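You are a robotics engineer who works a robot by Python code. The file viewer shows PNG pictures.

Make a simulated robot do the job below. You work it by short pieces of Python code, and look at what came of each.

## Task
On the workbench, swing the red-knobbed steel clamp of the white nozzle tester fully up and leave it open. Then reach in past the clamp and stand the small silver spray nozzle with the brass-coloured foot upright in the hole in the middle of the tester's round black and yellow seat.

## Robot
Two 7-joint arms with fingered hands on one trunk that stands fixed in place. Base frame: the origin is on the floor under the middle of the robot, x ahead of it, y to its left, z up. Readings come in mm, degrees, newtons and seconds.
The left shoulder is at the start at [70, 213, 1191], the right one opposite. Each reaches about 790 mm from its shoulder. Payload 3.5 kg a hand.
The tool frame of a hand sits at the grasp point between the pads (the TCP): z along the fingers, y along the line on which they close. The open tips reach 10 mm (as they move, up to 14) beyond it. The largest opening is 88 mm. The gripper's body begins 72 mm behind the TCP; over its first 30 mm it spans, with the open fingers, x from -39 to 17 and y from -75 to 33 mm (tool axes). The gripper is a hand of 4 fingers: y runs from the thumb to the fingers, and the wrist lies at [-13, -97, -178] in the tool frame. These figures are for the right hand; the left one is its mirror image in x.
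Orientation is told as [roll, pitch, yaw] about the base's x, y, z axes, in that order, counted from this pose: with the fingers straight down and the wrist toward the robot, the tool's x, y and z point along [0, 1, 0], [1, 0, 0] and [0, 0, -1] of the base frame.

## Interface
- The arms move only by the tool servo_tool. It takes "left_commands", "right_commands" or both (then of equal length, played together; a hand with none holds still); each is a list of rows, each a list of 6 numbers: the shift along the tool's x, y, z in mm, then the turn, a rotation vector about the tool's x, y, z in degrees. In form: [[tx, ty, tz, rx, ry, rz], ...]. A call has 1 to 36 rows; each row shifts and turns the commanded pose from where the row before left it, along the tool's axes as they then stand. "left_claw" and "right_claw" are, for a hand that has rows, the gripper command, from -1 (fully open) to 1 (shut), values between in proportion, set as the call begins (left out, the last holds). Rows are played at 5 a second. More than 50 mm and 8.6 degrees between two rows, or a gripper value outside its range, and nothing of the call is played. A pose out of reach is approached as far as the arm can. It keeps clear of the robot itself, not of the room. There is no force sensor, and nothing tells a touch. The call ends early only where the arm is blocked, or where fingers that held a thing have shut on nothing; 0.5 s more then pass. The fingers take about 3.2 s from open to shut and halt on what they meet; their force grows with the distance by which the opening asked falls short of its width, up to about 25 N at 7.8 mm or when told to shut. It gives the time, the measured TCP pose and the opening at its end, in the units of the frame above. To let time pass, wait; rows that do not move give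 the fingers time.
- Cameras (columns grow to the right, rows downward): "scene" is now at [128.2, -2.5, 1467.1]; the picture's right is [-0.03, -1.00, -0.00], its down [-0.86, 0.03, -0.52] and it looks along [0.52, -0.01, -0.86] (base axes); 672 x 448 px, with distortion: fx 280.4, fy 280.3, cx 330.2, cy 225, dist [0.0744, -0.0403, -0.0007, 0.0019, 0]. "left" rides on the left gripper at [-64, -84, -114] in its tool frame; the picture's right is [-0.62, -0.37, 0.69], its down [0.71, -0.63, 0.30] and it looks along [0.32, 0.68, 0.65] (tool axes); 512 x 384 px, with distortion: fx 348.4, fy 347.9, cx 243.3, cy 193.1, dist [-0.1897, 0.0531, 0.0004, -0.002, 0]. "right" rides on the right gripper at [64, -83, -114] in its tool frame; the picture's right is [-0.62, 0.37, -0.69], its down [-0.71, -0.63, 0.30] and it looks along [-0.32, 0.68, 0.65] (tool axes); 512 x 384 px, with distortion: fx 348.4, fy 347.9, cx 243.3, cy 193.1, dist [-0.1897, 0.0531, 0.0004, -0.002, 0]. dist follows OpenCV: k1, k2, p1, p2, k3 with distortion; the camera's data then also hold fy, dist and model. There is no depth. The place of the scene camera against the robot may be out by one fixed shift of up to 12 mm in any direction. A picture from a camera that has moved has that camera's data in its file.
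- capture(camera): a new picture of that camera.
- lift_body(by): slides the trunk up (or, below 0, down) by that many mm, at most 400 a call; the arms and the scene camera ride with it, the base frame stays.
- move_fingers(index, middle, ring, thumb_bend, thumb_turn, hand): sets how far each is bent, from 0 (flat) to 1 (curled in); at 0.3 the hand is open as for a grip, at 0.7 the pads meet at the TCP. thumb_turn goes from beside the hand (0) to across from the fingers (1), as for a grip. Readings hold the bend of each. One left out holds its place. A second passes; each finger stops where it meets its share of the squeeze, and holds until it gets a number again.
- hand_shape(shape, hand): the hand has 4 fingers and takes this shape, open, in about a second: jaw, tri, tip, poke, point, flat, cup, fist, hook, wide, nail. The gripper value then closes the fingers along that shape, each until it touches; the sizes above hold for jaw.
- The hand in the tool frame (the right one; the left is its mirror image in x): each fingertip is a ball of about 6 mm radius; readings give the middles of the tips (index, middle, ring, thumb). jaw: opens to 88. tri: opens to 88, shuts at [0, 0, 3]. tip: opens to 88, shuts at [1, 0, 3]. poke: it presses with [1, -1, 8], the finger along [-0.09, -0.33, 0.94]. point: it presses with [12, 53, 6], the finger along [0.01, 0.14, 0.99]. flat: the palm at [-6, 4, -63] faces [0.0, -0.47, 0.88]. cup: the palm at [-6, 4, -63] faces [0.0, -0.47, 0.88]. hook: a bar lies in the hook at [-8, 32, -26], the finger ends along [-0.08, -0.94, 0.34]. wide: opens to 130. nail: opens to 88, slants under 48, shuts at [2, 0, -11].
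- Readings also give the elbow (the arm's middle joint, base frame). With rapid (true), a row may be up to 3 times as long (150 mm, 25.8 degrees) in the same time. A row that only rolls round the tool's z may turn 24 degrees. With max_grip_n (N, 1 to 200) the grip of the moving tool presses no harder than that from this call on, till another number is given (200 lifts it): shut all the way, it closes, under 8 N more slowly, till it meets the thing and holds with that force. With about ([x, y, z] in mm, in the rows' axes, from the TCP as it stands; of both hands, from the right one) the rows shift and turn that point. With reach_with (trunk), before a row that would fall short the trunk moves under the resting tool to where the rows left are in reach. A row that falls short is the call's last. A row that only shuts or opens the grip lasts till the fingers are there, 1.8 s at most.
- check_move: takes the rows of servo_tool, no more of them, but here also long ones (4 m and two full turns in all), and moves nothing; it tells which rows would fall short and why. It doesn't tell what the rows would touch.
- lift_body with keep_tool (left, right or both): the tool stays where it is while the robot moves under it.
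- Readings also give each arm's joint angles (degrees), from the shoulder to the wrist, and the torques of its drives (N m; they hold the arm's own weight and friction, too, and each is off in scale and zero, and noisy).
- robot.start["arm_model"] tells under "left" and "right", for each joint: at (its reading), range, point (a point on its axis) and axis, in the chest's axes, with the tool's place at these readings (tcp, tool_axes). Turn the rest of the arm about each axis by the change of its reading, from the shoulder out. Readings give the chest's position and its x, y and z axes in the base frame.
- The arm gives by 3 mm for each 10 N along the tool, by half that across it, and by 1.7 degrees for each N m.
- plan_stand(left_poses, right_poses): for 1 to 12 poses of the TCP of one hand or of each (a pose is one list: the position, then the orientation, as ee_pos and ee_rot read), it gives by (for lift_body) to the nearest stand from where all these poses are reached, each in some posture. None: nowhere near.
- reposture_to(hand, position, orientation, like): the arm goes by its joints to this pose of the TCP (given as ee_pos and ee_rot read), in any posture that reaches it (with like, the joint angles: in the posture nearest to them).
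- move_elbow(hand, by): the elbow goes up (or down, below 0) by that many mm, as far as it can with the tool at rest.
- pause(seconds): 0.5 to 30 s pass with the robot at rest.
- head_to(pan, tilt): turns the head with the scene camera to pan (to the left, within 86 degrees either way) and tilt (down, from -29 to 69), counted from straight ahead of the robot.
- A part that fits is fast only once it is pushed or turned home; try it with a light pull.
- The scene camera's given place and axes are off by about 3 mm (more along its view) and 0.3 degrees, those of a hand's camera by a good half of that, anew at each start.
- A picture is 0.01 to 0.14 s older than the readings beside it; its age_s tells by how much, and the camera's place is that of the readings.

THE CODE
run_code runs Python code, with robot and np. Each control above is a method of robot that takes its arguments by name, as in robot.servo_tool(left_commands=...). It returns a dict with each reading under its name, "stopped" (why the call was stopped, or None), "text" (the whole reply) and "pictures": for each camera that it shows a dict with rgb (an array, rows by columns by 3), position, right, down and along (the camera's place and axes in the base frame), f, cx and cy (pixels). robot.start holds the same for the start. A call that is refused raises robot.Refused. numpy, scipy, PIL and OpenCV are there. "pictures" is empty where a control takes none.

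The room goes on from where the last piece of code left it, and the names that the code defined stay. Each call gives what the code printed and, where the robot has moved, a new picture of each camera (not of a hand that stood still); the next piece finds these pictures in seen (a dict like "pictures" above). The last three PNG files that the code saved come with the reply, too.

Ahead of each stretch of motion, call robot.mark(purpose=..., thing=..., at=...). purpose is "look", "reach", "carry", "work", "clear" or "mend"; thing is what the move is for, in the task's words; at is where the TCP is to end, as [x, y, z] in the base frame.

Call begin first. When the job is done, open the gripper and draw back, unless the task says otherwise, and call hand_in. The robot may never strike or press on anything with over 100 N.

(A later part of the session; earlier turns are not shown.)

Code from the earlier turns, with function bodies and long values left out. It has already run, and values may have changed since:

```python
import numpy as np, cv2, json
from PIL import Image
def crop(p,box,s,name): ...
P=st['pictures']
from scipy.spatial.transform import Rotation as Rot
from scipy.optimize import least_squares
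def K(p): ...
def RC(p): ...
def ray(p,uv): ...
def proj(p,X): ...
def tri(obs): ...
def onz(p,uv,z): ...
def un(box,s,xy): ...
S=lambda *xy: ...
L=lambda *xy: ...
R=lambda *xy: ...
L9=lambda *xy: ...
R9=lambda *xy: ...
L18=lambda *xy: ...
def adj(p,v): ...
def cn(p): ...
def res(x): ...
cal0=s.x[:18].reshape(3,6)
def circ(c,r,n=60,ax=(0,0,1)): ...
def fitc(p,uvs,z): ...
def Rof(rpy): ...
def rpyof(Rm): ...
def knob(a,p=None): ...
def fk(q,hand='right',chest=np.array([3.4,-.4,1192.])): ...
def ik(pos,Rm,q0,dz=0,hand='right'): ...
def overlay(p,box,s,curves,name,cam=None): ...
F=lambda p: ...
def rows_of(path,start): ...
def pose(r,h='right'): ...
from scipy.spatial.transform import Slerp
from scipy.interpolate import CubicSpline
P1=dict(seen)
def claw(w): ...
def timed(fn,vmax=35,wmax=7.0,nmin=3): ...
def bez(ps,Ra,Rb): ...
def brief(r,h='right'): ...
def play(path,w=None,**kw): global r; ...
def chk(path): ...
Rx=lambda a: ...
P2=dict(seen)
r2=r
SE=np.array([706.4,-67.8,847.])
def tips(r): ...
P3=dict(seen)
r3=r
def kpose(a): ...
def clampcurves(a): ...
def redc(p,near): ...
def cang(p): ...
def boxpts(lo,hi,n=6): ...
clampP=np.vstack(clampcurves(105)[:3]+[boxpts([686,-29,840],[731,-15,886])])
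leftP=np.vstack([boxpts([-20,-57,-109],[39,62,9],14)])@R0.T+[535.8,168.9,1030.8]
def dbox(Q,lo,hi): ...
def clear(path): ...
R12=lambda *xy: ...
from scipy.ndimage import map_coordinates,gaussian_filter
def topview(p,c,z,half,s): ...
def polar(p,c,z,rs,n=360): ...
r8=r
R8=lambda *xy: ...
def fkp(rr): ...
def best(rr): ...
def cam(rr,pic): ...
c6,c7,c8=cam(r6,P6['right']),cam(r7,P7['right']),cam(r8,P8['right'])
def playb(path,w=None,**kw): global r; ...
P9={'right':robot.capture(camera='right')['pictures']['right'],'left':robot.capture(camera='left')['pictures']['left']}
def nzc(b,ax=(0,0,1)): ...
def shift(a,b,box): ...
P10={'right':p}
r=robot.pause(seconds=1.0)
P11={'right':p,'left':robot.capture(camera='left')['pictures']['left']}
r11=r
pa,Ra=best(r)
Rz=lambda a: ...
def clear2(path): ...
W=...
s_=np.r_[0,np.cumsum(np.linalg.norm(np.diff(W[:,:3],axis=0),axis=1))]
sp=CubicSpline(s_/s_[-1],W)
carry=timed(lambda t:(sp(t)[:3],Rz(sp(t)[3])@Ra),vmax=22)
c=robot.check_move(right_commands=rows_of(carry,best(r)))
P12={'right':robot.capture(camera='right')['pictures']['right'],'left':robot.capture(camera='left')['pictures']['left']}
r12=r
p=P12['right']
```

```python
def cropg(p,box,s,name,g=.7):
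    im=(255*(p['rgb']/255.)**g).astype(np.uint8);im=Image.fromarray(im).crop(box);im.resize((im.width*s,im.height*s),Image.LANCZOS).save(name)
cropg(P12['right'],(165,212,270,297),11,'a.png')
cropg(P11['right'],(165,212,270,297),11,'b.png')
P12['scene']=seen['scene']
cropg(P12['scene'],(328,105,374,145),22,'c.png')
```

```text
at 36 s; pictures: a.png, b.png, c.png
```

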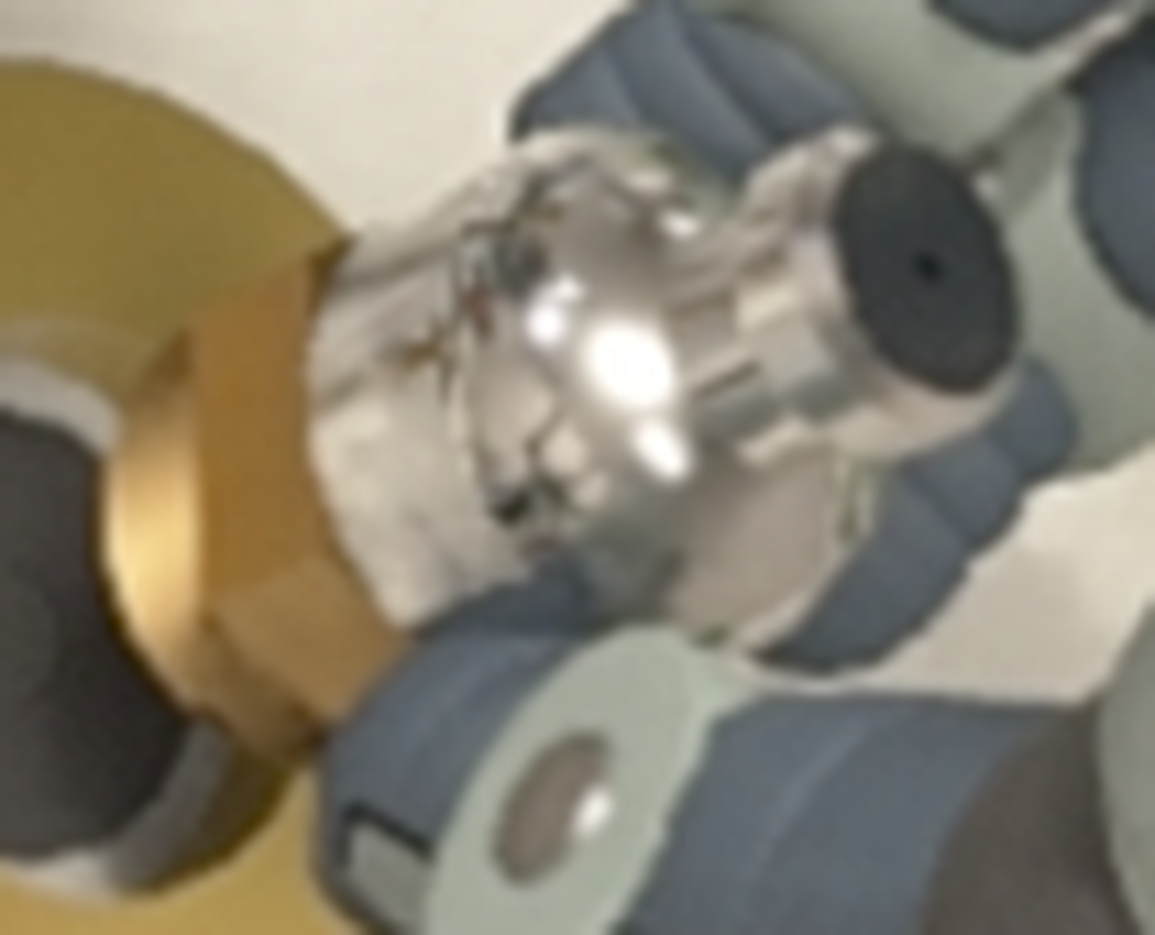

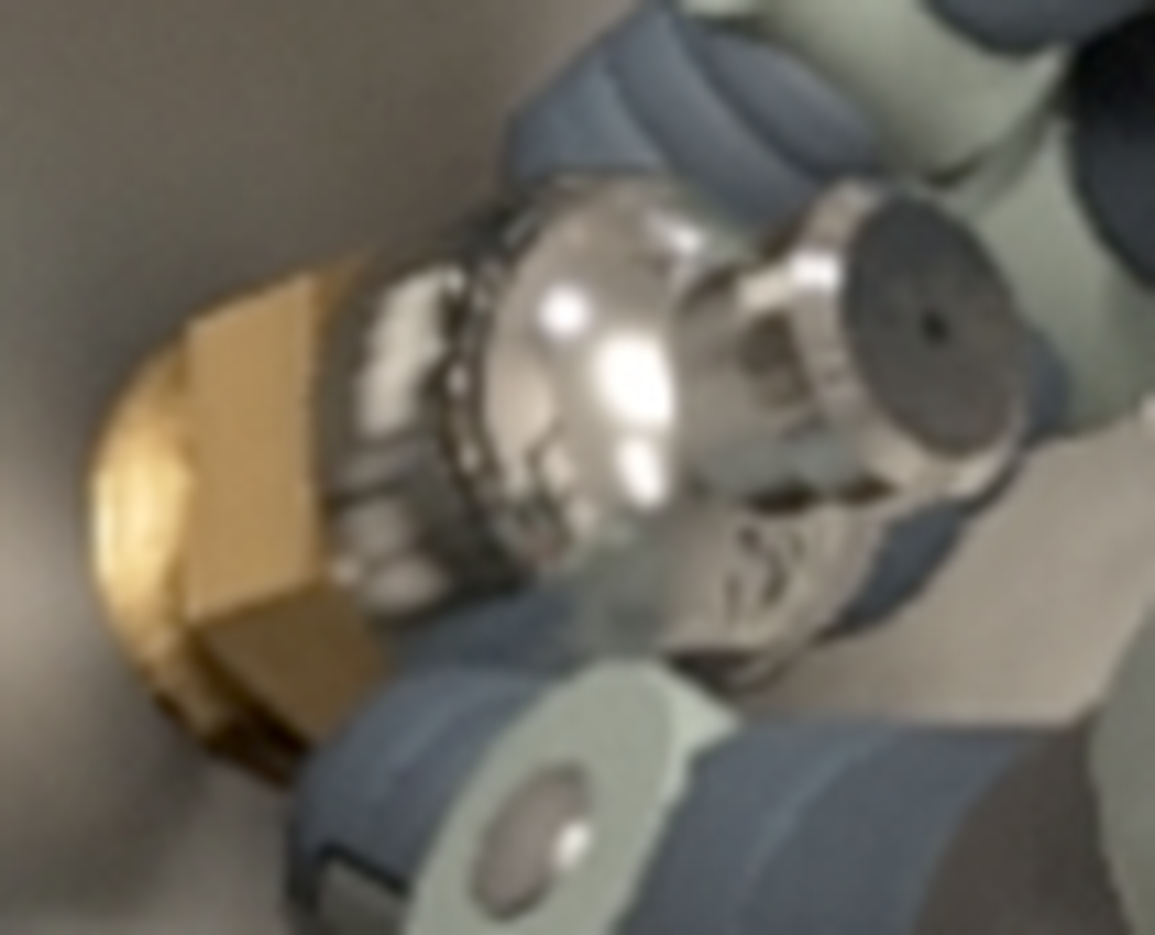

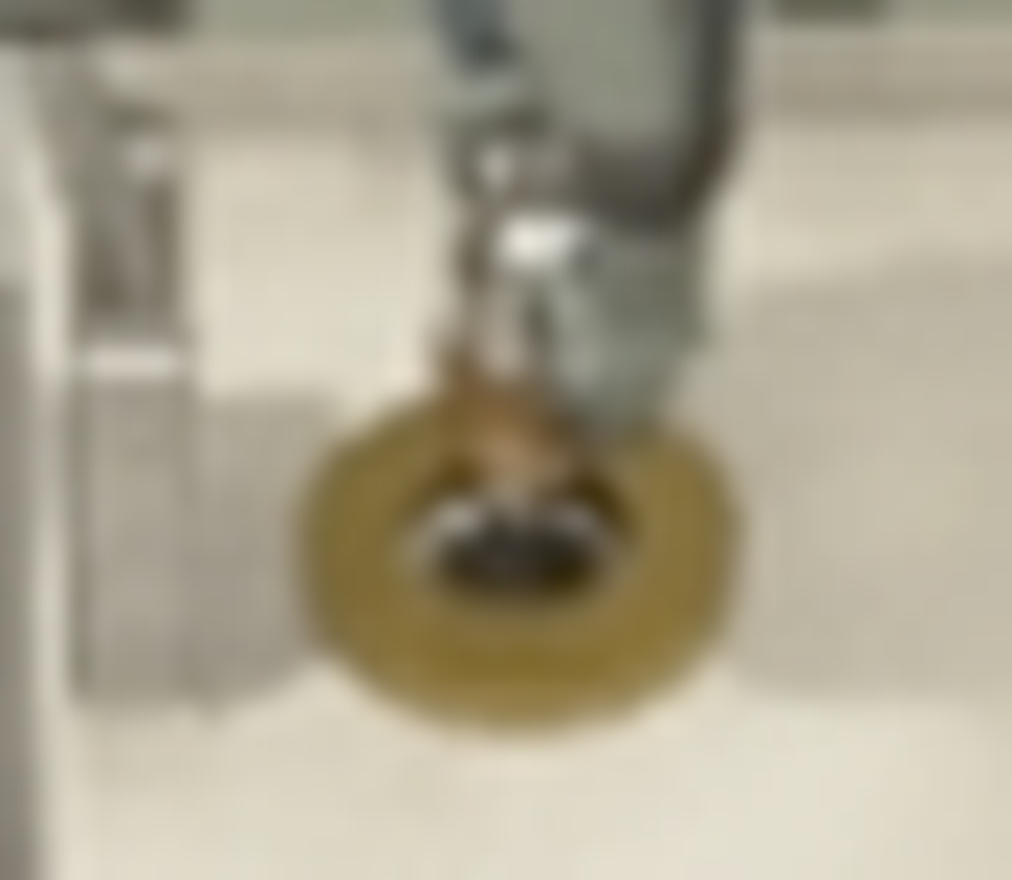

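```python
R11=lambda *xy:un((165,212),11,xy)
obs={
7:dict(c=c7,f=R12,hole=(867,331),hb=[(203,325),(195,608),(400,778)],ht=[(312,275),(302,568)],top=[(776,290),(830,203),(890,457),(958,370),(805,400)],foot=[(118,500),(160,360),(170,650),(260,725)]),
8:dict(c=c8,f=R8,hole=(722,394),hb=[(150,400),(150,620),(295,745)],ht=[(246,350),(251,585),(410,712)],top=[(655,365),(695,297),(740,492),(785,420),(680,455)],foot=[(76,520),(100,440),(110,650),(190,730)]),
11:dict(c=cam(r11,P11['right']),f=R11,hole=(934,325),hb=[(190,327),(192,622)],ht=[(311,272),(314,582)],top=[(845,290),(900,197),(965,457),(1026,370),(880,410),(985,255)],foot=[(88,510),(112,400),(125,650),(200,745)]),
12:dict(c=cam(r12,P12['right']),f=R11,hole=(928,266),hb=[(192,330),(208,608)],ht=[(308,264),(328,555)],top=[(835,220),(895,145),(965,393),(1018,310),(870,335),(975,195)],foot=[(103,520),(120,415),(135,640),(195,718),(270,770)])}
def dcurve(uv,pt):
    a=uv[:-1];d=uv[1:]-a;t=np.clip(((pt-a)*d).sum(1)/(d*d).sum(1),0,1);e=pt-(a+t[:,None]*d);n=np.linalg.norm(e,axis=1);i=n.argmin()
    return n[i]*np.sign(d[i,0]*e[i,1]-d[i,1]*e[i,0])
def nres(o,ps,m):
    Hh,h1,h2,Rh,rt,rf=m;Rm=Rot.from_rotvec(np.radians([ps[3],ps[4],0])).as_matrix()@Rz(ps[5]);Tf=lambda X:proj(o['c'],np.atleast_2d(X)@Rm.T+ps[:3]);f=o['f']
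    e=list(2*(Tf([0,0,Hh])[0]-f(*o['hole'])))
    for key,h in(('hb',h1),('ht',h2)):
        for k,u in enumerate(o[key]): e+=list(.7*(Tf([Rh*np.cos(k*np.pi/3),Rh*np.sin(k*np.pi/3),h])[0]-f(*u)))
    for key,h,rr in(('top',Hh,rt),('foot',0,rf)):
        uv=Tf(circ([0,0,h],rr,80));e+=[dcurve(uv,f(*u)) for u in o[key]]
    return np.array(e)
def f_(x): return np.r_[nres(obs[7],np.r_[x[6:8],790,0,0,x[10]],x[:6]),nres(obs[8],np.r_[x[8:10],790,0,0,x[10]],x[:6])]
s=least_squares(f_,[40,6,15,12.5,5,11,675,87,675,87,130]);M=s.x[:6];print(s.x,s.fun.std())
fits={}
for k,rr,b in((8,r8,[675,87,790,0,0,130]),(11,r11,[675,90,790,0,0,130]),(12,r12,[706,-68,857,0,0,107])):
    s=least_squares(lambda x:nres(obs[k],x,M),b);pt,Rt=best(rr);fits[k]=s.x
    ax=Rot.from_rotvec(np.radians([*s.x[3:5],0])).apply([0,0,1])
    print(k,s.x,s.fun.std(),'sd',np.sqrt(np.diag(np.linalg.inv(s.jac.T@s.jac)))*.4,'tool foot',Rt.T@(s.x[:3]-pt),'mid',Rt.T@(s.x[:3]+20*ax-pt))
R6=lambda *xy:un((100,200),6,xy)
R7=lambda *xy:un((60,265),7,xy)
c12=obs[12]['c'];c2=cam(r2,P2['right'])
for z in(846,847,848,849,850):
    print(z,fitc(c12,[R6(*u) for u in[(303,390),(315,305),(345,265),(410,245),(330,480),(390,545),(460,563),(530,530)]],z),fitc(c2,[R7(*u) for u in[(659,510),(680,445),(730,395),(690,585),(760,604),(850,560),(905,490)]],z))
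    print('   outer',fitc(c12,[R6(*u) for u in[(160,390),(190,230),(280,135),(400,102),(520,150),(575,200),(260,630),(470,724),(560,690),(620,625)]],z),fitc(c2,[R7(*u) for u in[(542,560),(560,470),(595,410),(580,680),(730,737),(900,680),(1000,570)]],z))
```

```text
[ 39.35   6.51  15.52  12.34   4.98  10.66 675.72  88.23 676.08  86.55 120.06] 0.37811386610830566
8 [675.95  86.81 790.06   0.46   0.18 120.76] 0.3027642285724938 sd [0.49 0.16 0.72 0.25 0.64 0.73] tool foot [ 0.66 -1.55 17.19] mid [ 0.51 -0.33 -2.77]
11 [676.35  90.46 789.83   0.75  -0.35 121.49] 0.31314404787113814 sd [0.54 0.2  0.79 0.33 0.65 0.95] tool foot [ 1.91  0.81 22.9 ] mid [1.78 1.82 2.93]
12 [711.01 -70.48 855.49  -2.75   2.18  98.58] 0.2268036816239652 sd [0.48 0.29 0.79 0.4  0.61 0.88] tool foot [ 0.8   1.71 23.91] mid [1.6  3.71 4.02]
846 (array([707.33, -67.69,  13.62]), np.float64(0.22290965881010325)) (array([705.7 , -65.5 ,  13.09]), np.float64(0.14941084684194705))
   outer (array([706.77, -67.69,  25.93]), np.float64(0.25128977762720267)) (array([705.77, -66.23,  26.19]), np.float64(0.22197550024111606))
847 (array([706.66, -67.32,  13.53]), np.float64(0.2213453994021806)) (array([705.03, -66.17,  13.01]), np.float64(0.148550619840522))
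   outer (array([706.11, -67.33,  25.75]), np.float64(0.2495263618969835)) (array([705.1 , -66.89,  26.04]), np.float64(0.22069748513710624))
848 (array([706.  , -66.95,  13.43]), np.float64(0.21978113999426516)) (array([704.35, -66.84,  12.94]), np.float64(0.14769039283909796))
   outer (array([705.45, -66.96,  25.56]), np.float64(0.24776294616674027)) (array([704.43, -67.56,  25.89]), np.float64(0.219419470033145))
849 (array([705.33, -66.59,  13.34]), np.float64(0.21821688058635139)) (array([703.68, -67.51,  12.86]), np.float64(0.1468301658376704))
   outer (array([704.78, -66.59,  25.38]), np.float64(0.2459995304365029)) (array([703.76, -68.23,  25.74]), np.float64(0.21814145492915918))
850 (array([704.66, -66.22,  13.24]), np.float64(0.2166526211784317)) (array([703.01, -68.18,  12.79]), np.float64(0.1459699388362691))
   outer (array([704.12, -66.23,  25.2 ]), np.float64(0.24423611470626566)) (array([703.09, -68.89,  25.59]), np.float64(0.21686343982519785))
at 36 s; pictures: none, as the robot has not moved
```

```python
def ringfit(p,z=848,c0=(705.8,-67.3),hh=7):
    rs=np.arange(19,38,.1);im=polar(p,c0,z,rs,180).astype(float)
    yv=(im[...,0]+im[...,1])/2-im[...,2];b=im[...,2];Q=[]
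    for j in range(180):
        if yv[:20,j].mean()<45 or yv[-25:,j].max()>40 or b[-25:,j].min()<95 or im[-25:,j,0].min()<130: continue
        i0=np.argmax(yv[:,j]<(yv[:20,j].mean()+yv[-20:,j].mean())/2)
        if i0<25 or i0>165: continue
        g=np.gradient(gaussian_filter(b[:,j],3));i=i0-20+np.argmax(g[i0-20:i0+20]);th=np.radians(2*j)
        Q.append([c0[0]+rs[i]*np.cos(th),c0[1]+rs[i]*np.sin(th)])
    Q=np.array(Q);o=p['position']
    def f(x):
        k=(o[2]-z)/(o[2]-z+x[3]);cb=o[:2]+(x[:2]-o[:2])*k
        return np.r_[np.min([np.linalg.norm(Q-(x[:2]*(1-t)+cb*t),axis=1)-x[2]*(1-t+k*t) for t in np.linspace(0,1,6)],0),(x[3]-hh)*1]
    s=least_squares(f,[*c0,26,hh],loss='soft_l1',f_scale=.3);return s.x,len(Q),round(s.fun.std(),2)
for n,p in[('L0',P['left']),('L1',P1['left']),('L12',P12['left']),('R0',P['right']),('R2',c2),('R3',cam(r3,P3['right'])),('R12',c12),('S1',adj(P1['scene'],cal0[0])),('S12',adj(P12['scene'],cal0[0]))]:
    print(n,ringfit(p))
ims=[]
for p,u in[(P['left'],L18(332,295)[1]),(P1['left'],un((374,130),22,(238,229))),(c6,un((25,285),14,(689,325))),(c7,R12(867,331)),(c8,R8(722,394))]:
    c=onz(p,u,834);print(c)
    im=polar(p,c,826,np.arange(65,85,.1),1080);im[::50,::6]=(0,255,255);ims.append(im)
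Image.fromarray(np.vstack(ims)).save('a.png')
def ncur(ps,sc,o):
    Hh,h1,h2,Rh,rt,rf=M;Rm=Rot.from_rotvec(np.radians([ps[3],ps[4],0])).as_matrix()@Rz(ps[5])
    hx=lambda h:np.vstack([np.linspace([Rh*np.cos(k*np.pi/3),Rh*np.sin(k*np.pi/3),h],[Rh*np.cos((k+1)*np.pi/3),Rh*np.sin((k+1)*np.pi/3),h],15) for k in range(6)])
    return [o+(X@Rm.T+ps[:3]-o)*sc for X in(circ([0,0,0],rf,90),np.vstack([hx(h1),hx(h2)]),np.vstack([circ([0,0,25],11.2,90),circ([0,0,Hh],rt,50)]))]
for nm,pic,cm,box,sz in(('b.png',P12['scene'],adj(P12['scene'],cal0[0]),(339,107,365,141),18),('c.png',P12['left'],P12['left'],(432,0,480,30),11)):
    x=ringfit(cm)[0];cm=dict(cm);x12=ringfit(c12)[0];cm['position']=cm['position']+[x12[0]-x[0],x12[1]-x[1],0]
    ims=[overlay(pic,box,sz,ncur(fits[12],sc,c12['position'])+[circ([*x12[:2],848],13),circ([*x12[:2],848],25.7)],nm,cm) for sc in(1,.97,.94)]
    Image.fromarray(np.hstack(ims)).save(nm)
```

```text
L0 (array([705.94, -67.06,  25.54,   7.5 ]), 75, np.float64(0.69))
L1 (array([700.49, -65.41,  24.28,   7.03]), 41, np.float64(0.66))
L12 (array([704.49, -66.38,  25.32,   8.47]), 74, np.float64(0.63))
R0 (array([705.48, -67.71,  25.62,   7.22]), 107, np.float64(0.29))
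R2 (array([704.45, -67.11,  25.57,   7.05]), 61, np.float64(0.58))
R3 (array([704.79, -67.42,  25.53,   6.92]), 54, np.float64(0.34))
R12 (array([705.7 , -67.12,  25.68,   6.97]), 115, np.float64(0.26))
S1 (array([703.91, -66.76,  25.36,   6.67]), 109, np.float64(0.67))
S12 (array([703.89, -66.9 ,  25.25,   6.7 ]), 119, np.float64(0.6))
[672.07  87.16 834.  ]
[667.62  87.32 834.  ]
[673.13  87.32 834.  ]
[671.36  88.61 834.  ]
[670.32  87.2  834.  ]
at 36 s; pictures: a.png, b.png, c.png
```

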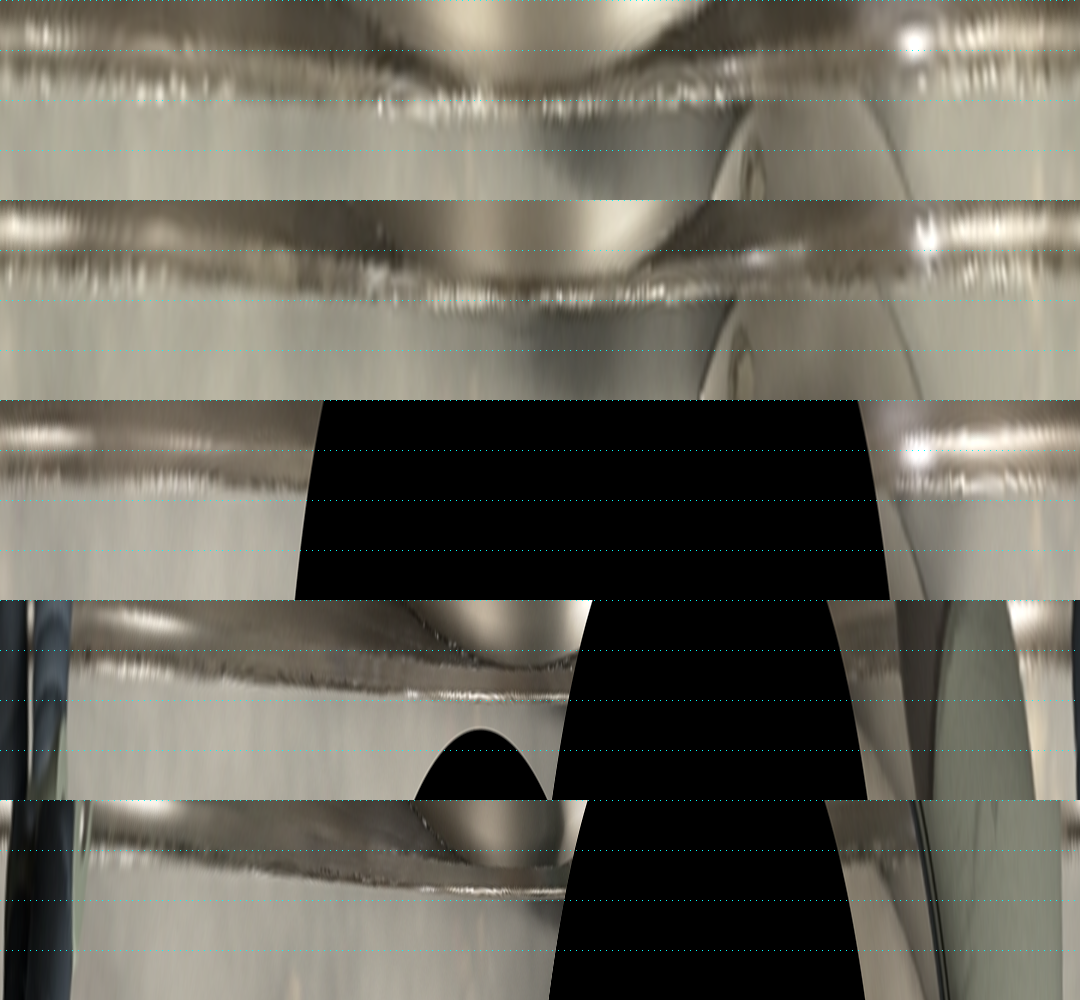

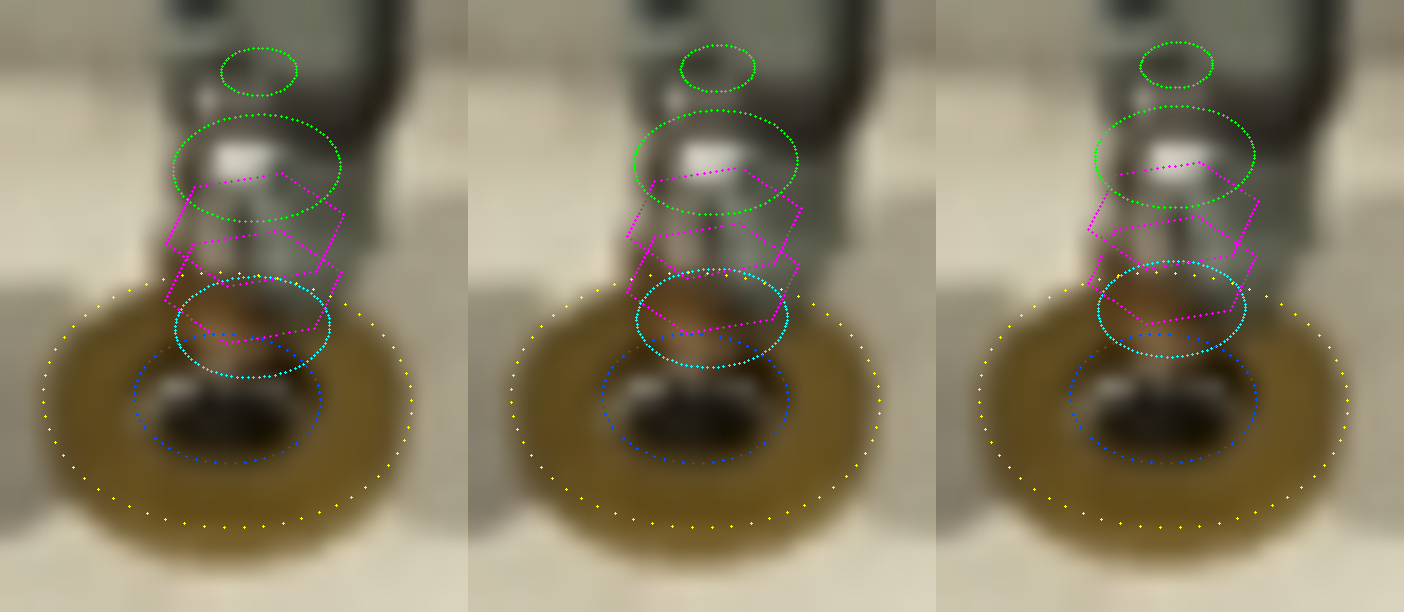

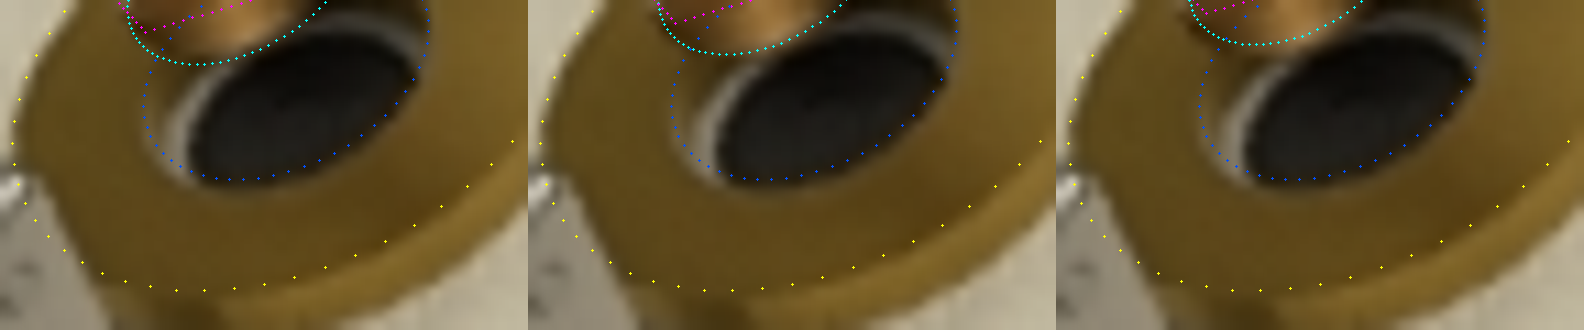

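```python
o=c12['position'];SC=.952;foot=o+(fits[12][:3]-o)*SC;SE=np.array([705.8,-67.05,848.])
pa,Ra=best(r);ft=Ra.T@(foot-pa);print(foot,ft)
Rb=Rot.from_rotvec(np.radians([3.1,-2.1,0])).as_matrix()@Ra
sl=Slerp([0,1],Rot.from_matrix([Ra,Rb]));path=[]
for t in(.2,.5,.8,1):
    Rm=sl(t).as_matrix();path.append((foot+(SE+[0,0,2]-foot)*t-Rm@ft,Rm))
playb(path)
P13={k:robot.capture(camera=k)['pictures'][k] for k in('right','left','scene')};r13=r
p=P13['right'];c13=cam(r,p)
print(shift(P12['right'],p,(178,243,204,278)),shift(P12['right'],p,(236,225,258,250)),ringfit(c13),best(r)[0]+best(r)[1]@ft)
overlay(p,(115,200,280,335),7,[circ(SE,13.3),circ(SE,25.7),circ(best(r)[0]+best(r)[1]@ft,10.1)],'a.png',c13)
cropg(P13['left'],(425,0,495,40),14,'b.png');cropg(P13['scene'],(328,105,374,145),18,'c.png')
```

```text
[706.26 -67.85 861.88] [ 3.83 -2.39 17.26]
{'stopped': None, 't': 37.7, 'right_ee_pos': [705.8, -69.1, 869.1], 'right_ee_rot': [3.1, -5.7, 5.0], 'right_gripper_width': 10.2, 'right_shape': 'tri', 'right_bend': [0.63, 0.7, 1.0, 0.62, 1.0], 'right_fingertips': [[8.2, 12.3, 4.1], [-8.2, 5.1, 2.8], [-20.6, -4.0, -55.1], [-0.3, -14.9, 2.0]], 'right_joint angles': [101.3, 10.4, 71.3, 53.8, 48.4, 7.3, -47.8], 'right_joint torques': [17.58, 0.17, 5.28, -1.6, -0.86, 0.26, -0.02], 'right_elbow': [362.0, -242.0, 1108.1], "right joints allow a turn about the tool's z of": [30.0, -60.0], 'chest position': [4.7, -0.7, 1060.1]}
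best [706.35 -70.13 868.64] [ 3.08 -5.79  5.03]
(array([-1., -1.]), 0.94) (array([-0.25, -0.25]), 0.98) (array([706.67, -66.62,  25.94,   7.11]), 90, np.float64(0.25)) [705.27 -65.45 851.46]
at 38 s; pictures: scene, right, a.png, b.png, c.png
```

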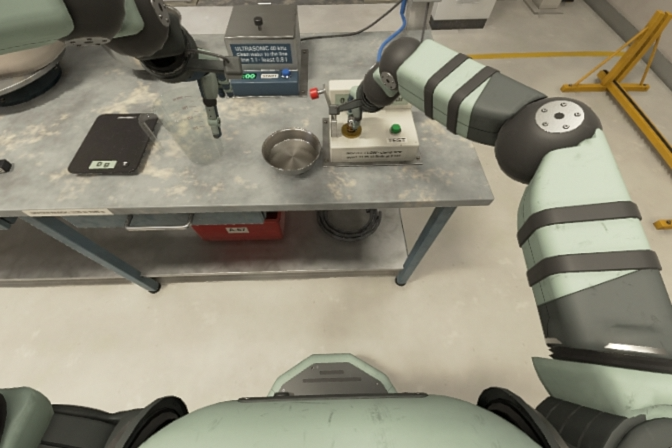

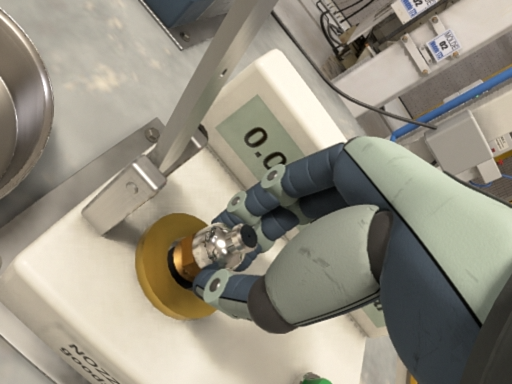

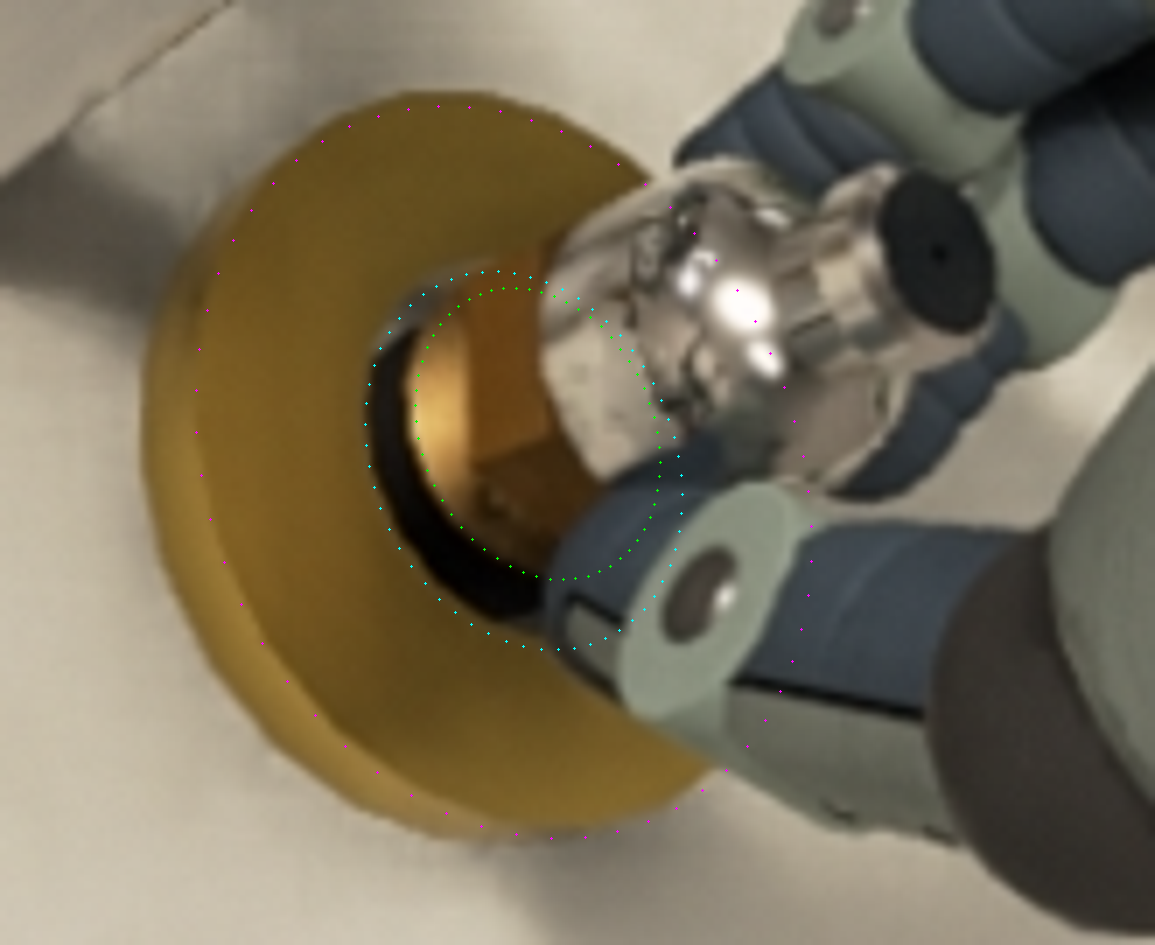

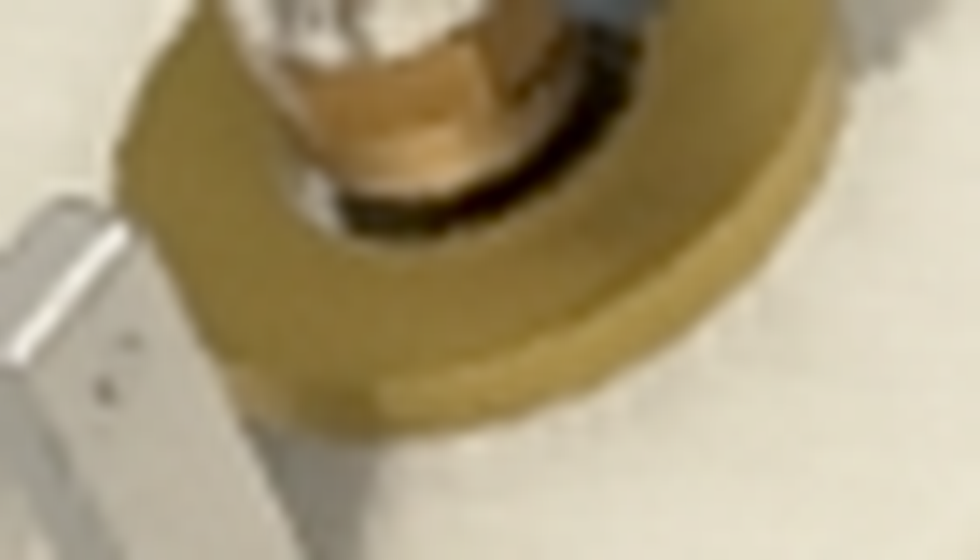

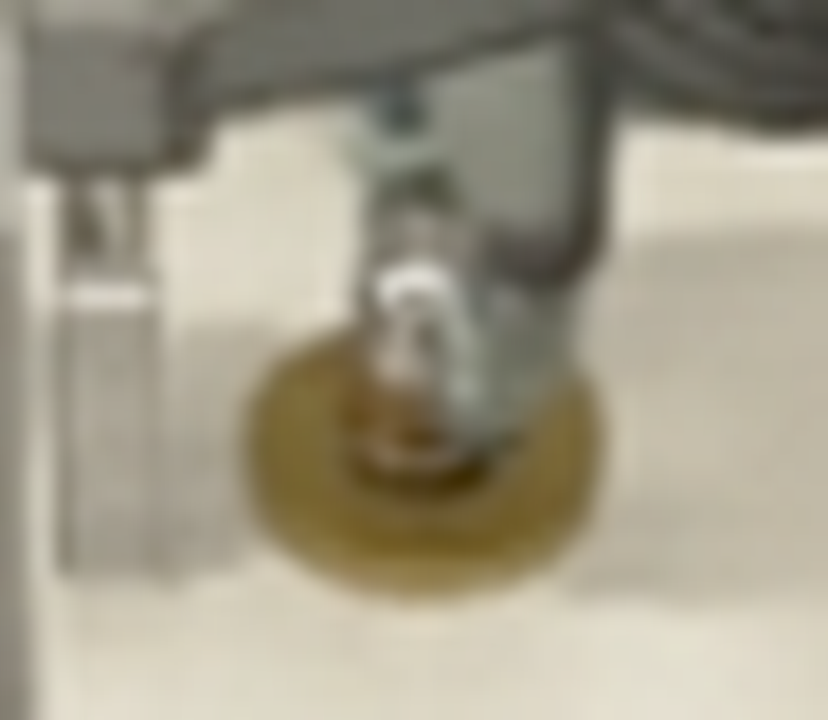

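```python
pa,Ra=best(r)
playb([(pa+d,Ra) for d in np.array([[.1,-1.1,-2],[.1,-1.4,-5],[.1,-1.4,-7.3],[.1,-1.4,-8.6]])])
P14={k:robot.capture(camera=k)['pictures'][k] for k in('right','left','scene')};r14=r
p=P14['right'];c14=cam(r,p)
print(shift(P13['right'],p,(186,238,204,270)),shift(P13['right'],p,(236,225,258,250)),ringfit(c14),best(r)[0]+best(r)[1]@ft)
overlay(p,(115,200,280,335),7,[circ(SE,13.3),circ(SE,25.7),circ(best(r)[0]+best(r)[1]@ft,10.1)],'a.png',c14)
cropg(P14['left'],(425,0,495,40),14,'b.png');cropg(P14['scene'],(328,105,374,145),18,'c.png')
```

```text
{'stopped': None, 't': 38.9, 'right_ee_pos': [706.7, -72.2, 860.2], 'right_ee_rot': [3.1, -5.5, 5.1], 'right_gripper_width': 10.2, 'right_shape': 'tri', 'right_bend': [0.63, 0.7, 1.0, 0.62, 1.0], 'right_fingertips': [[8.2, 12.3, 4.1], [-8.2, 5.1, 2.8], [-20.6, -4.0, -55.1], [-0.3, -14.9, 2.0]], 'right_joint angles': [100.4, 10.5, 70.8, 53.6, 47.5, 7.5, -48.0], 'right_joint torques': [17.97, 0.42, 5.27, -1.09, -0.82, 0.39, 0.03], 'right_elbow': [362.1, -240.5, 1103.6], "right joints allow a turn about the tool's z of": [30.0, -60.0], 'chest position': [4.7, -0.6, 1060.1]}
best [707.08 -72.77 859.55] [ 3.03 -5.62  5.05]
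(array([ 3.75, -1.5 ]), 0.94) (array([0., 0.]), 0.99) (array([706.11, -67.35,  25.74,   7.1 ]), 68, np.float64(0.22)) [705.95 -68.11 842.36]
at 39 s; pictures: scene, right, a.png, b.png, c.png
```

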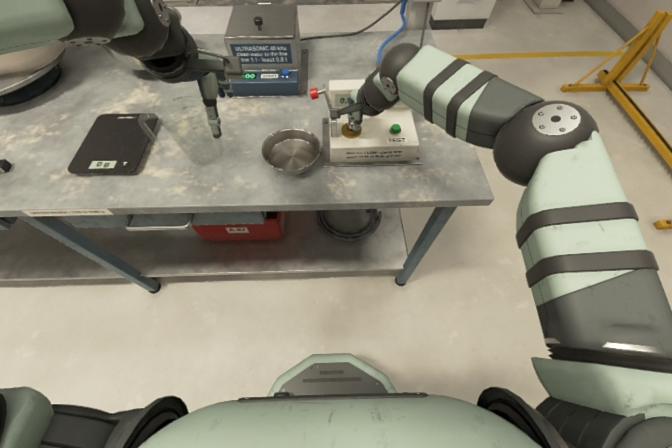

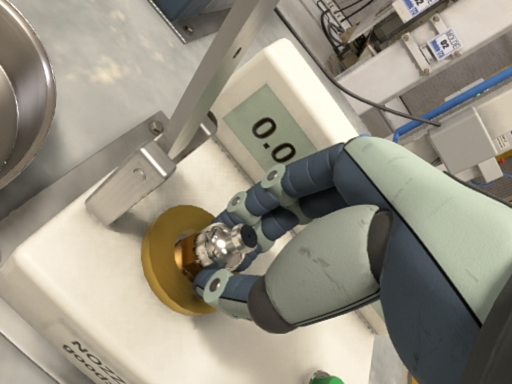

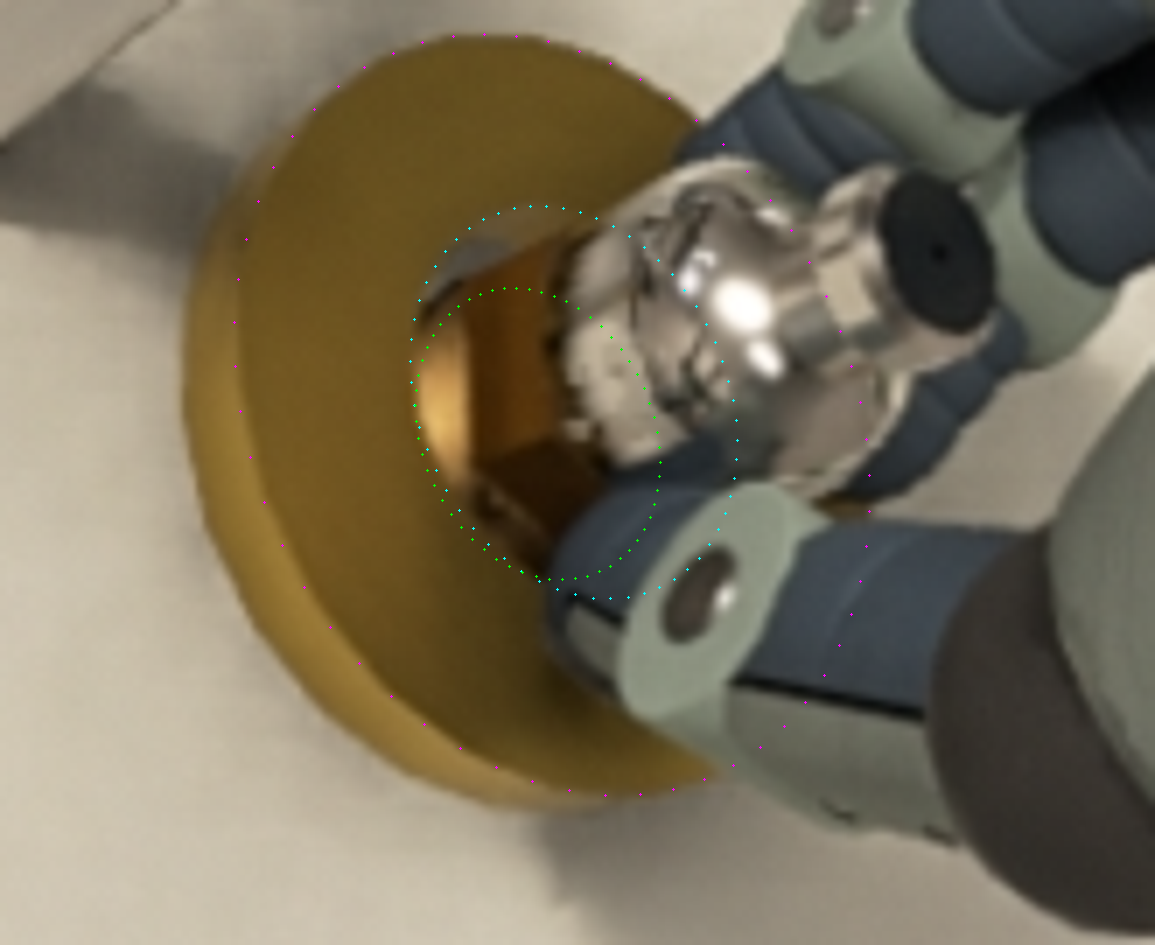

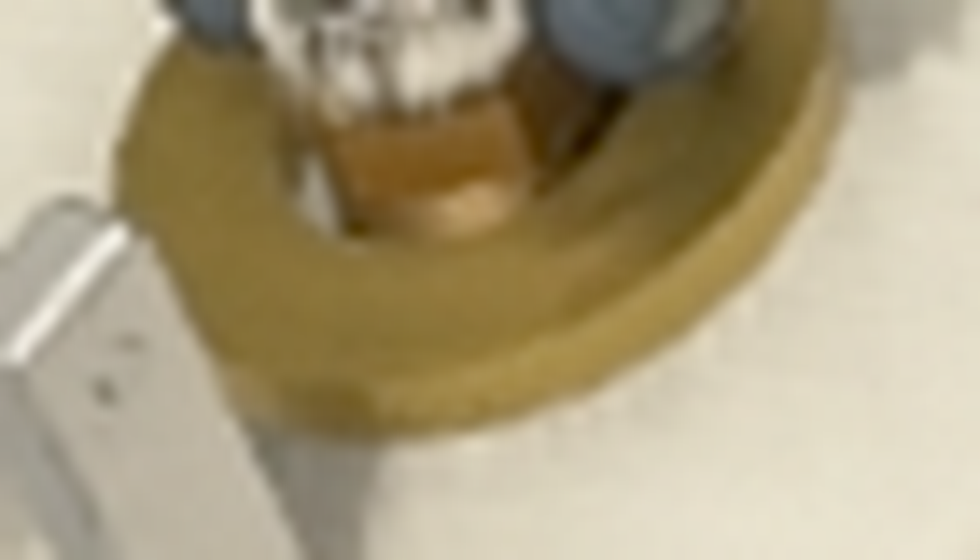

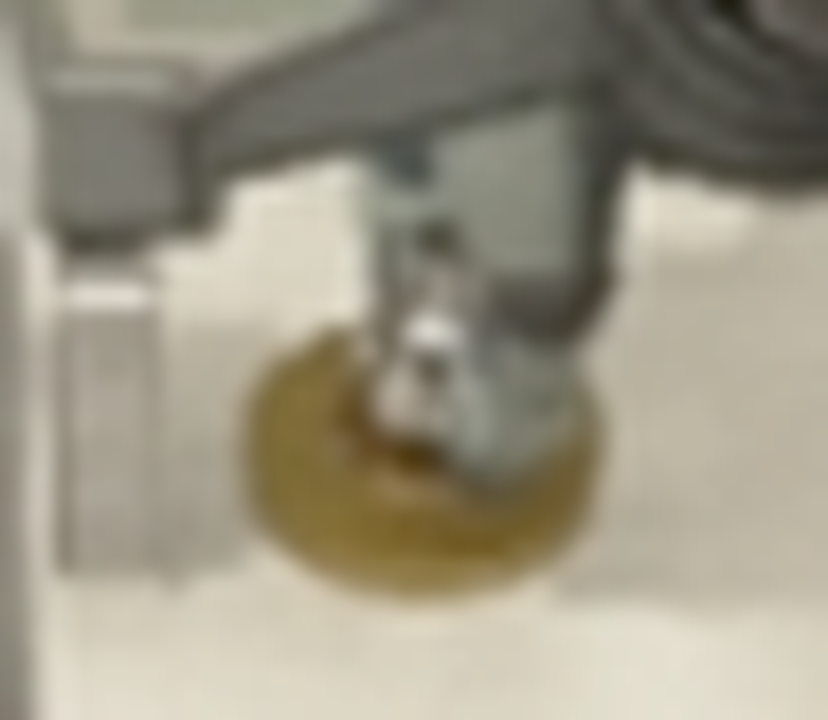

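```python
pa,Ra=best(r)
playb([(pa+[0,.3,-1.3],Ra)])
p=robot.capture(camera='right')['pictures']['right'];print(shift(P14['right'],p,(236,225,258,250)))
robot.mark(purpose='clear',thing='small silver spray nozzle',at=[590,-190,990])
r=robot.servo_tool(right_commands=[[0]*6],right_claw=claw(42));brief(r)
P15={k:robot.capture(camera=k)['pictures'][k] for k in('right','left','scene')};r15=r
p=P15['right'];c15=cam(r,p);print(shift(P14['right'],p,(236,225,258,250)),ringfit(c15))
overlay(p,(115,200,280,335),7,[circ(SE,13.3),circ(SE,25.7),circ([*SE[:2],841.5+37.4],4.75)],'a.png',c15)
cropg(P15['left'],(425,0,495,40),14,'b.png')
```

```text
{'stopped': None, 't': 39.3, 'right_ee_pos': [706.7, -72.4, 858.5], 'right_ee_rot': [3.0, -5.6, 4.9], 'right_gripper_width': 10.2, 'right_shape': 'tri', 'right_bend': [0.63, 0.7, 1.0, 0.62, 1.0], 'right_fingertips': [[8.2, 12.3, 4.1], [-8.2, 5.1, 2.8], [-20.6, -4.0, -55.1], [-0.3, -14.9, 2.0]], 'right_joint angles': [100.3, 10.5, 70.7, 53.7, 47.3, 7.6, -48.0], 'right_joint torques': [17.68, 0.13, 5.09, -1.47, -0.71, 0.21, -0.05], 'right_elbow': [363.1, -238.5, 1102.8], "right joints allow a turn about the tool's z of": [30.0, -50.0], 'chest position': [4.6, -0.6, 1060.1]}
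best [707.01 -72.67 858.14] [ 2.97 -5.7   5.  ]
(array([0., 0.]), 1.0)
{'stopped': None, 't': 41.3, 'right_ee_pos': [704.8, -71.9, 857.8], 'right_ee_rot': [3.0, -5.6, 5.0], 'right_gripper_width': 42.9, 'right_shape': 'tri', 'right_bend': [0.5, 0.51, 0.95, 0.5, 1.0], 'right_fingertips': [[6.2, 27.5, 3.1], [-7.4, 26.9, 4.2], [-22.0, -5.5, -47.3], [0.4, -27.9, 2.1]], 'right_joint angles': [100.3, 10.6, 70.7, 53.9, 47.3, 7.7, -47.9], 'right_joint torques': [17.78, 0.09, 4.94, -1.65, -0.8, 0.3, -0.02], 'right_elbow': [363.1, -238.5, 1102.8], "right joints allow a turn about the tool's z of": [30.0, -50.0], 'chest position': [4.5, -0.6, 1060.1]}
(array([-1.  , -4.12]), 0.93) (array([705.68, -67.2 ,  25.67,   7.16]), 65, np.float64(0.68))
at 41 s; pictures: scene, right, a.png, b.png
```

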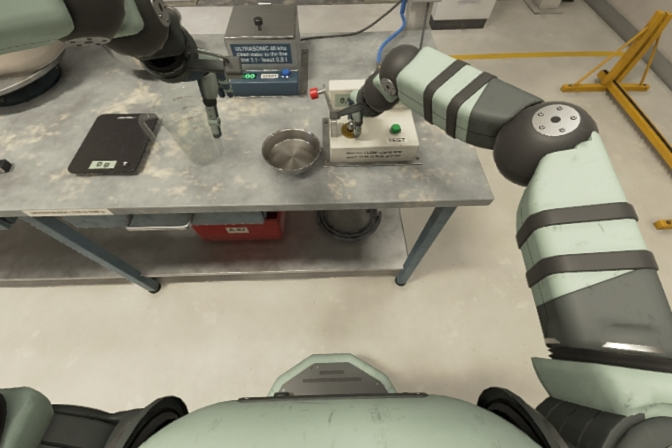

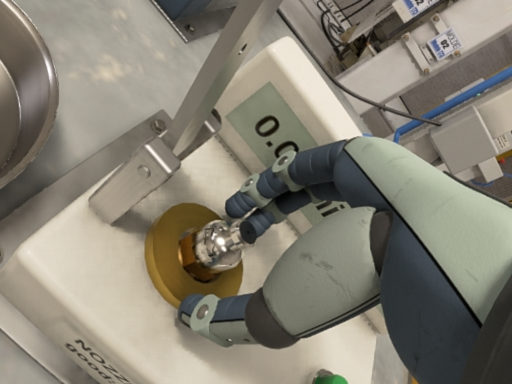

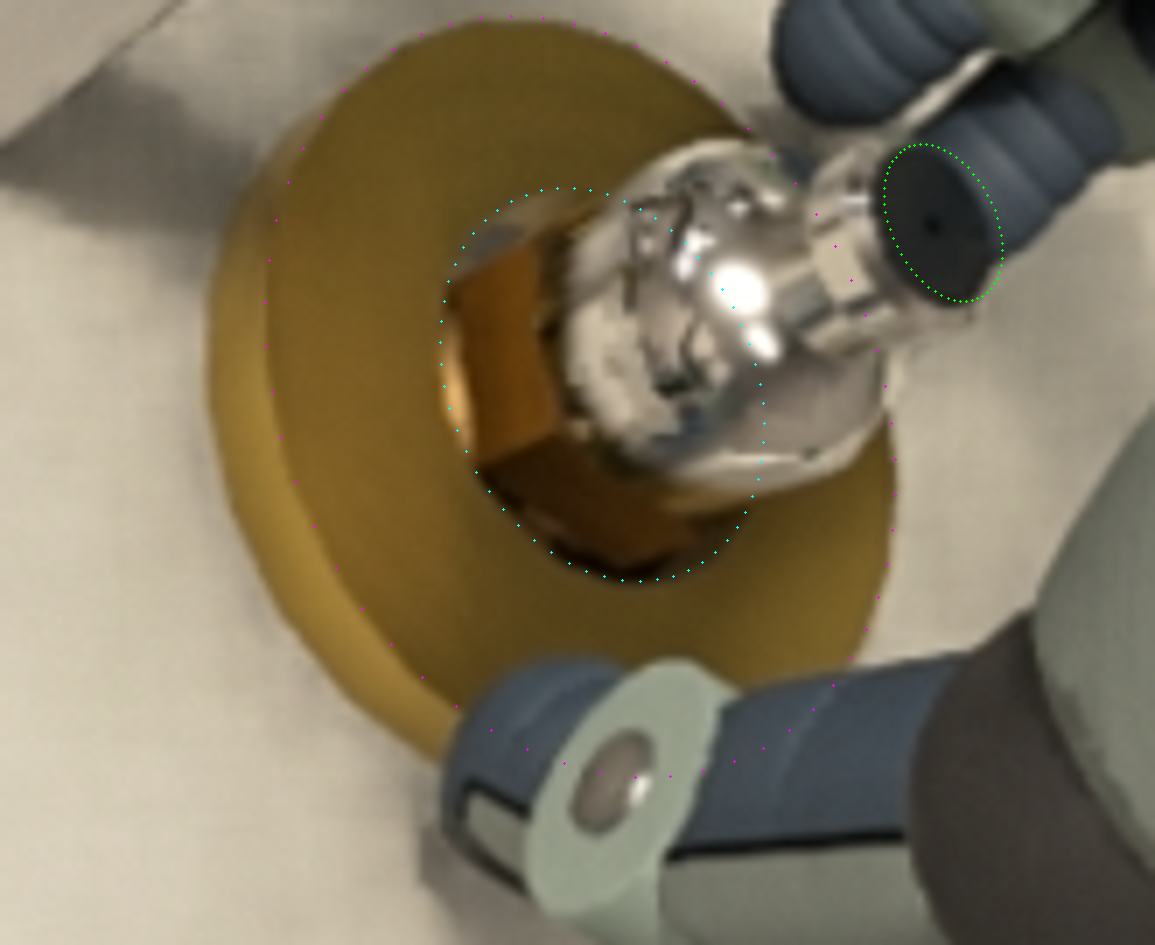

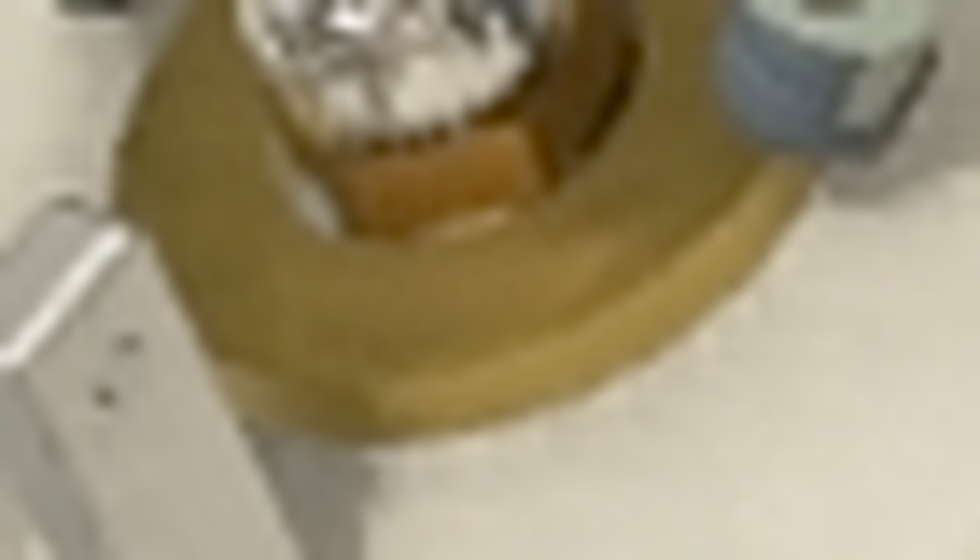

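```python
pa,Ra=best(r);pe=np.array([590,-190,990.]);Re=Rof([0,-4,14])
f0=bez([pa,pa+[0,0,70],pa+[-5,-8,125],pe],Ra,Re);sl=Slerp([0,1],Rot.from_matrix([Ra,Re]))
path=timed(lambda t:(f0(t)[0],sl(min(1,t*t)).as_matrix()),vmax=28)
clear2(path)
c=robot.check_move(right_commands=rows_of(path,best(r)));assert 'fall short' not in c['text'],c['text']
robot.mark(purpose='clear',thing='small silver spray nozzle',at=F(pe))
playb(path,88)
P16={k:robot.capture(camera=k)['pictures'][k] for k in('right','left','scene')}
c16=cam(r,P16['right'])
overlay(P16['right'],(20,0,280,260),4,clampcurves(105)+[circ(SE,13.3),circ([*SE[:2],878.4],4.75)],'a.png',c16)
cropg(P16['scene'],(255,70,425,185),6,'b.png')
```

```text
[706. -73. 867.] [ 3. -6.  5.] body 42 fing 26 tips 23 cam-clamp 90 cam-left 178
[705. -73. 885.] [ 3. -6.  5.] body 47 fing 34 tips 24 cam-clamp 96 cam-left 175
[703. -76. 912.] [ 3. -6.  6.] body 57 fing 47 tips 27 cam-clamp 111 cam-left 177
[695. -84. 937.] [ 2. -5.  7.] body 73 fing 60 tips 46 cam-clamp 134 cam-left 185
[682. -98. 957.] [ 2. -5.  8.] body 95 fing 76 tips 65 cam-clamp 161 cam-left 200
[ 666. -115.  970.] [ 2. -5.  9.] body 115 fing 96 tips 84 cam-clamp 187 cam-left 218
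[ 648. -133.  979.] [ 1. -5. 11.] body 135 fing 116 tips 106 cam-clamp 213 cam-left 238
[ 629. -152.  985.] [ 1. -4. 12.] body 156 fing 137 tips 129 cam-clamp 239 cam-left 258
[ 609. -171.  988.] [ 0. -4. 13.] body 177 fing 160 tips 153 cam-clamp 264 cam-left 278
[ 596. -184.  990.] [ 0. -4. 14.] body 192 fing 176 tips 168 cam-clamp 281 cam-left 292
[ 590. -190.  990.] [-0. -4. 14.] body 199 fing 184 tips 176 cam-clamp 289 cam-left 299
{'stopped': None, 't': 44.7, 'right_ee_pos': [590.8, -188.8, 991.0], 'right_ee_rot': [0.0, -3.9, 14.2], 'right_gripper_width': 87.8, 'right_shape': 'tri', 'right_bend': [0.3, 0.3, 0.95, 0.3, 0.97], 'right_fingertips': [[6.5, 48.9, 1.6], [-6.8, 49.7, 3.3], [-22.0, -5.5, -47.3], [0.4, -49.8, 1.1]], 'right_joint angles': [120.2, 42.0, 78.7, 92.1, 65.2, 2.1, -51.8], 'right_joint torques': [13.56, -2.73, 6.43, -1.79, -0.7, 0.29, 0.04], 'right_elbow': [280.1, -391.0, 1176.5], "right joints allow a turn about the tool's z of": [100.0, -110.0], 'chest position': [4.1, -0.1, 1060.6]}
best [ 591.08 -188.93  990.91] [-0.01 -4.01 14.16]
at 45 s; pictures: scene, right, a.png, b.png
```

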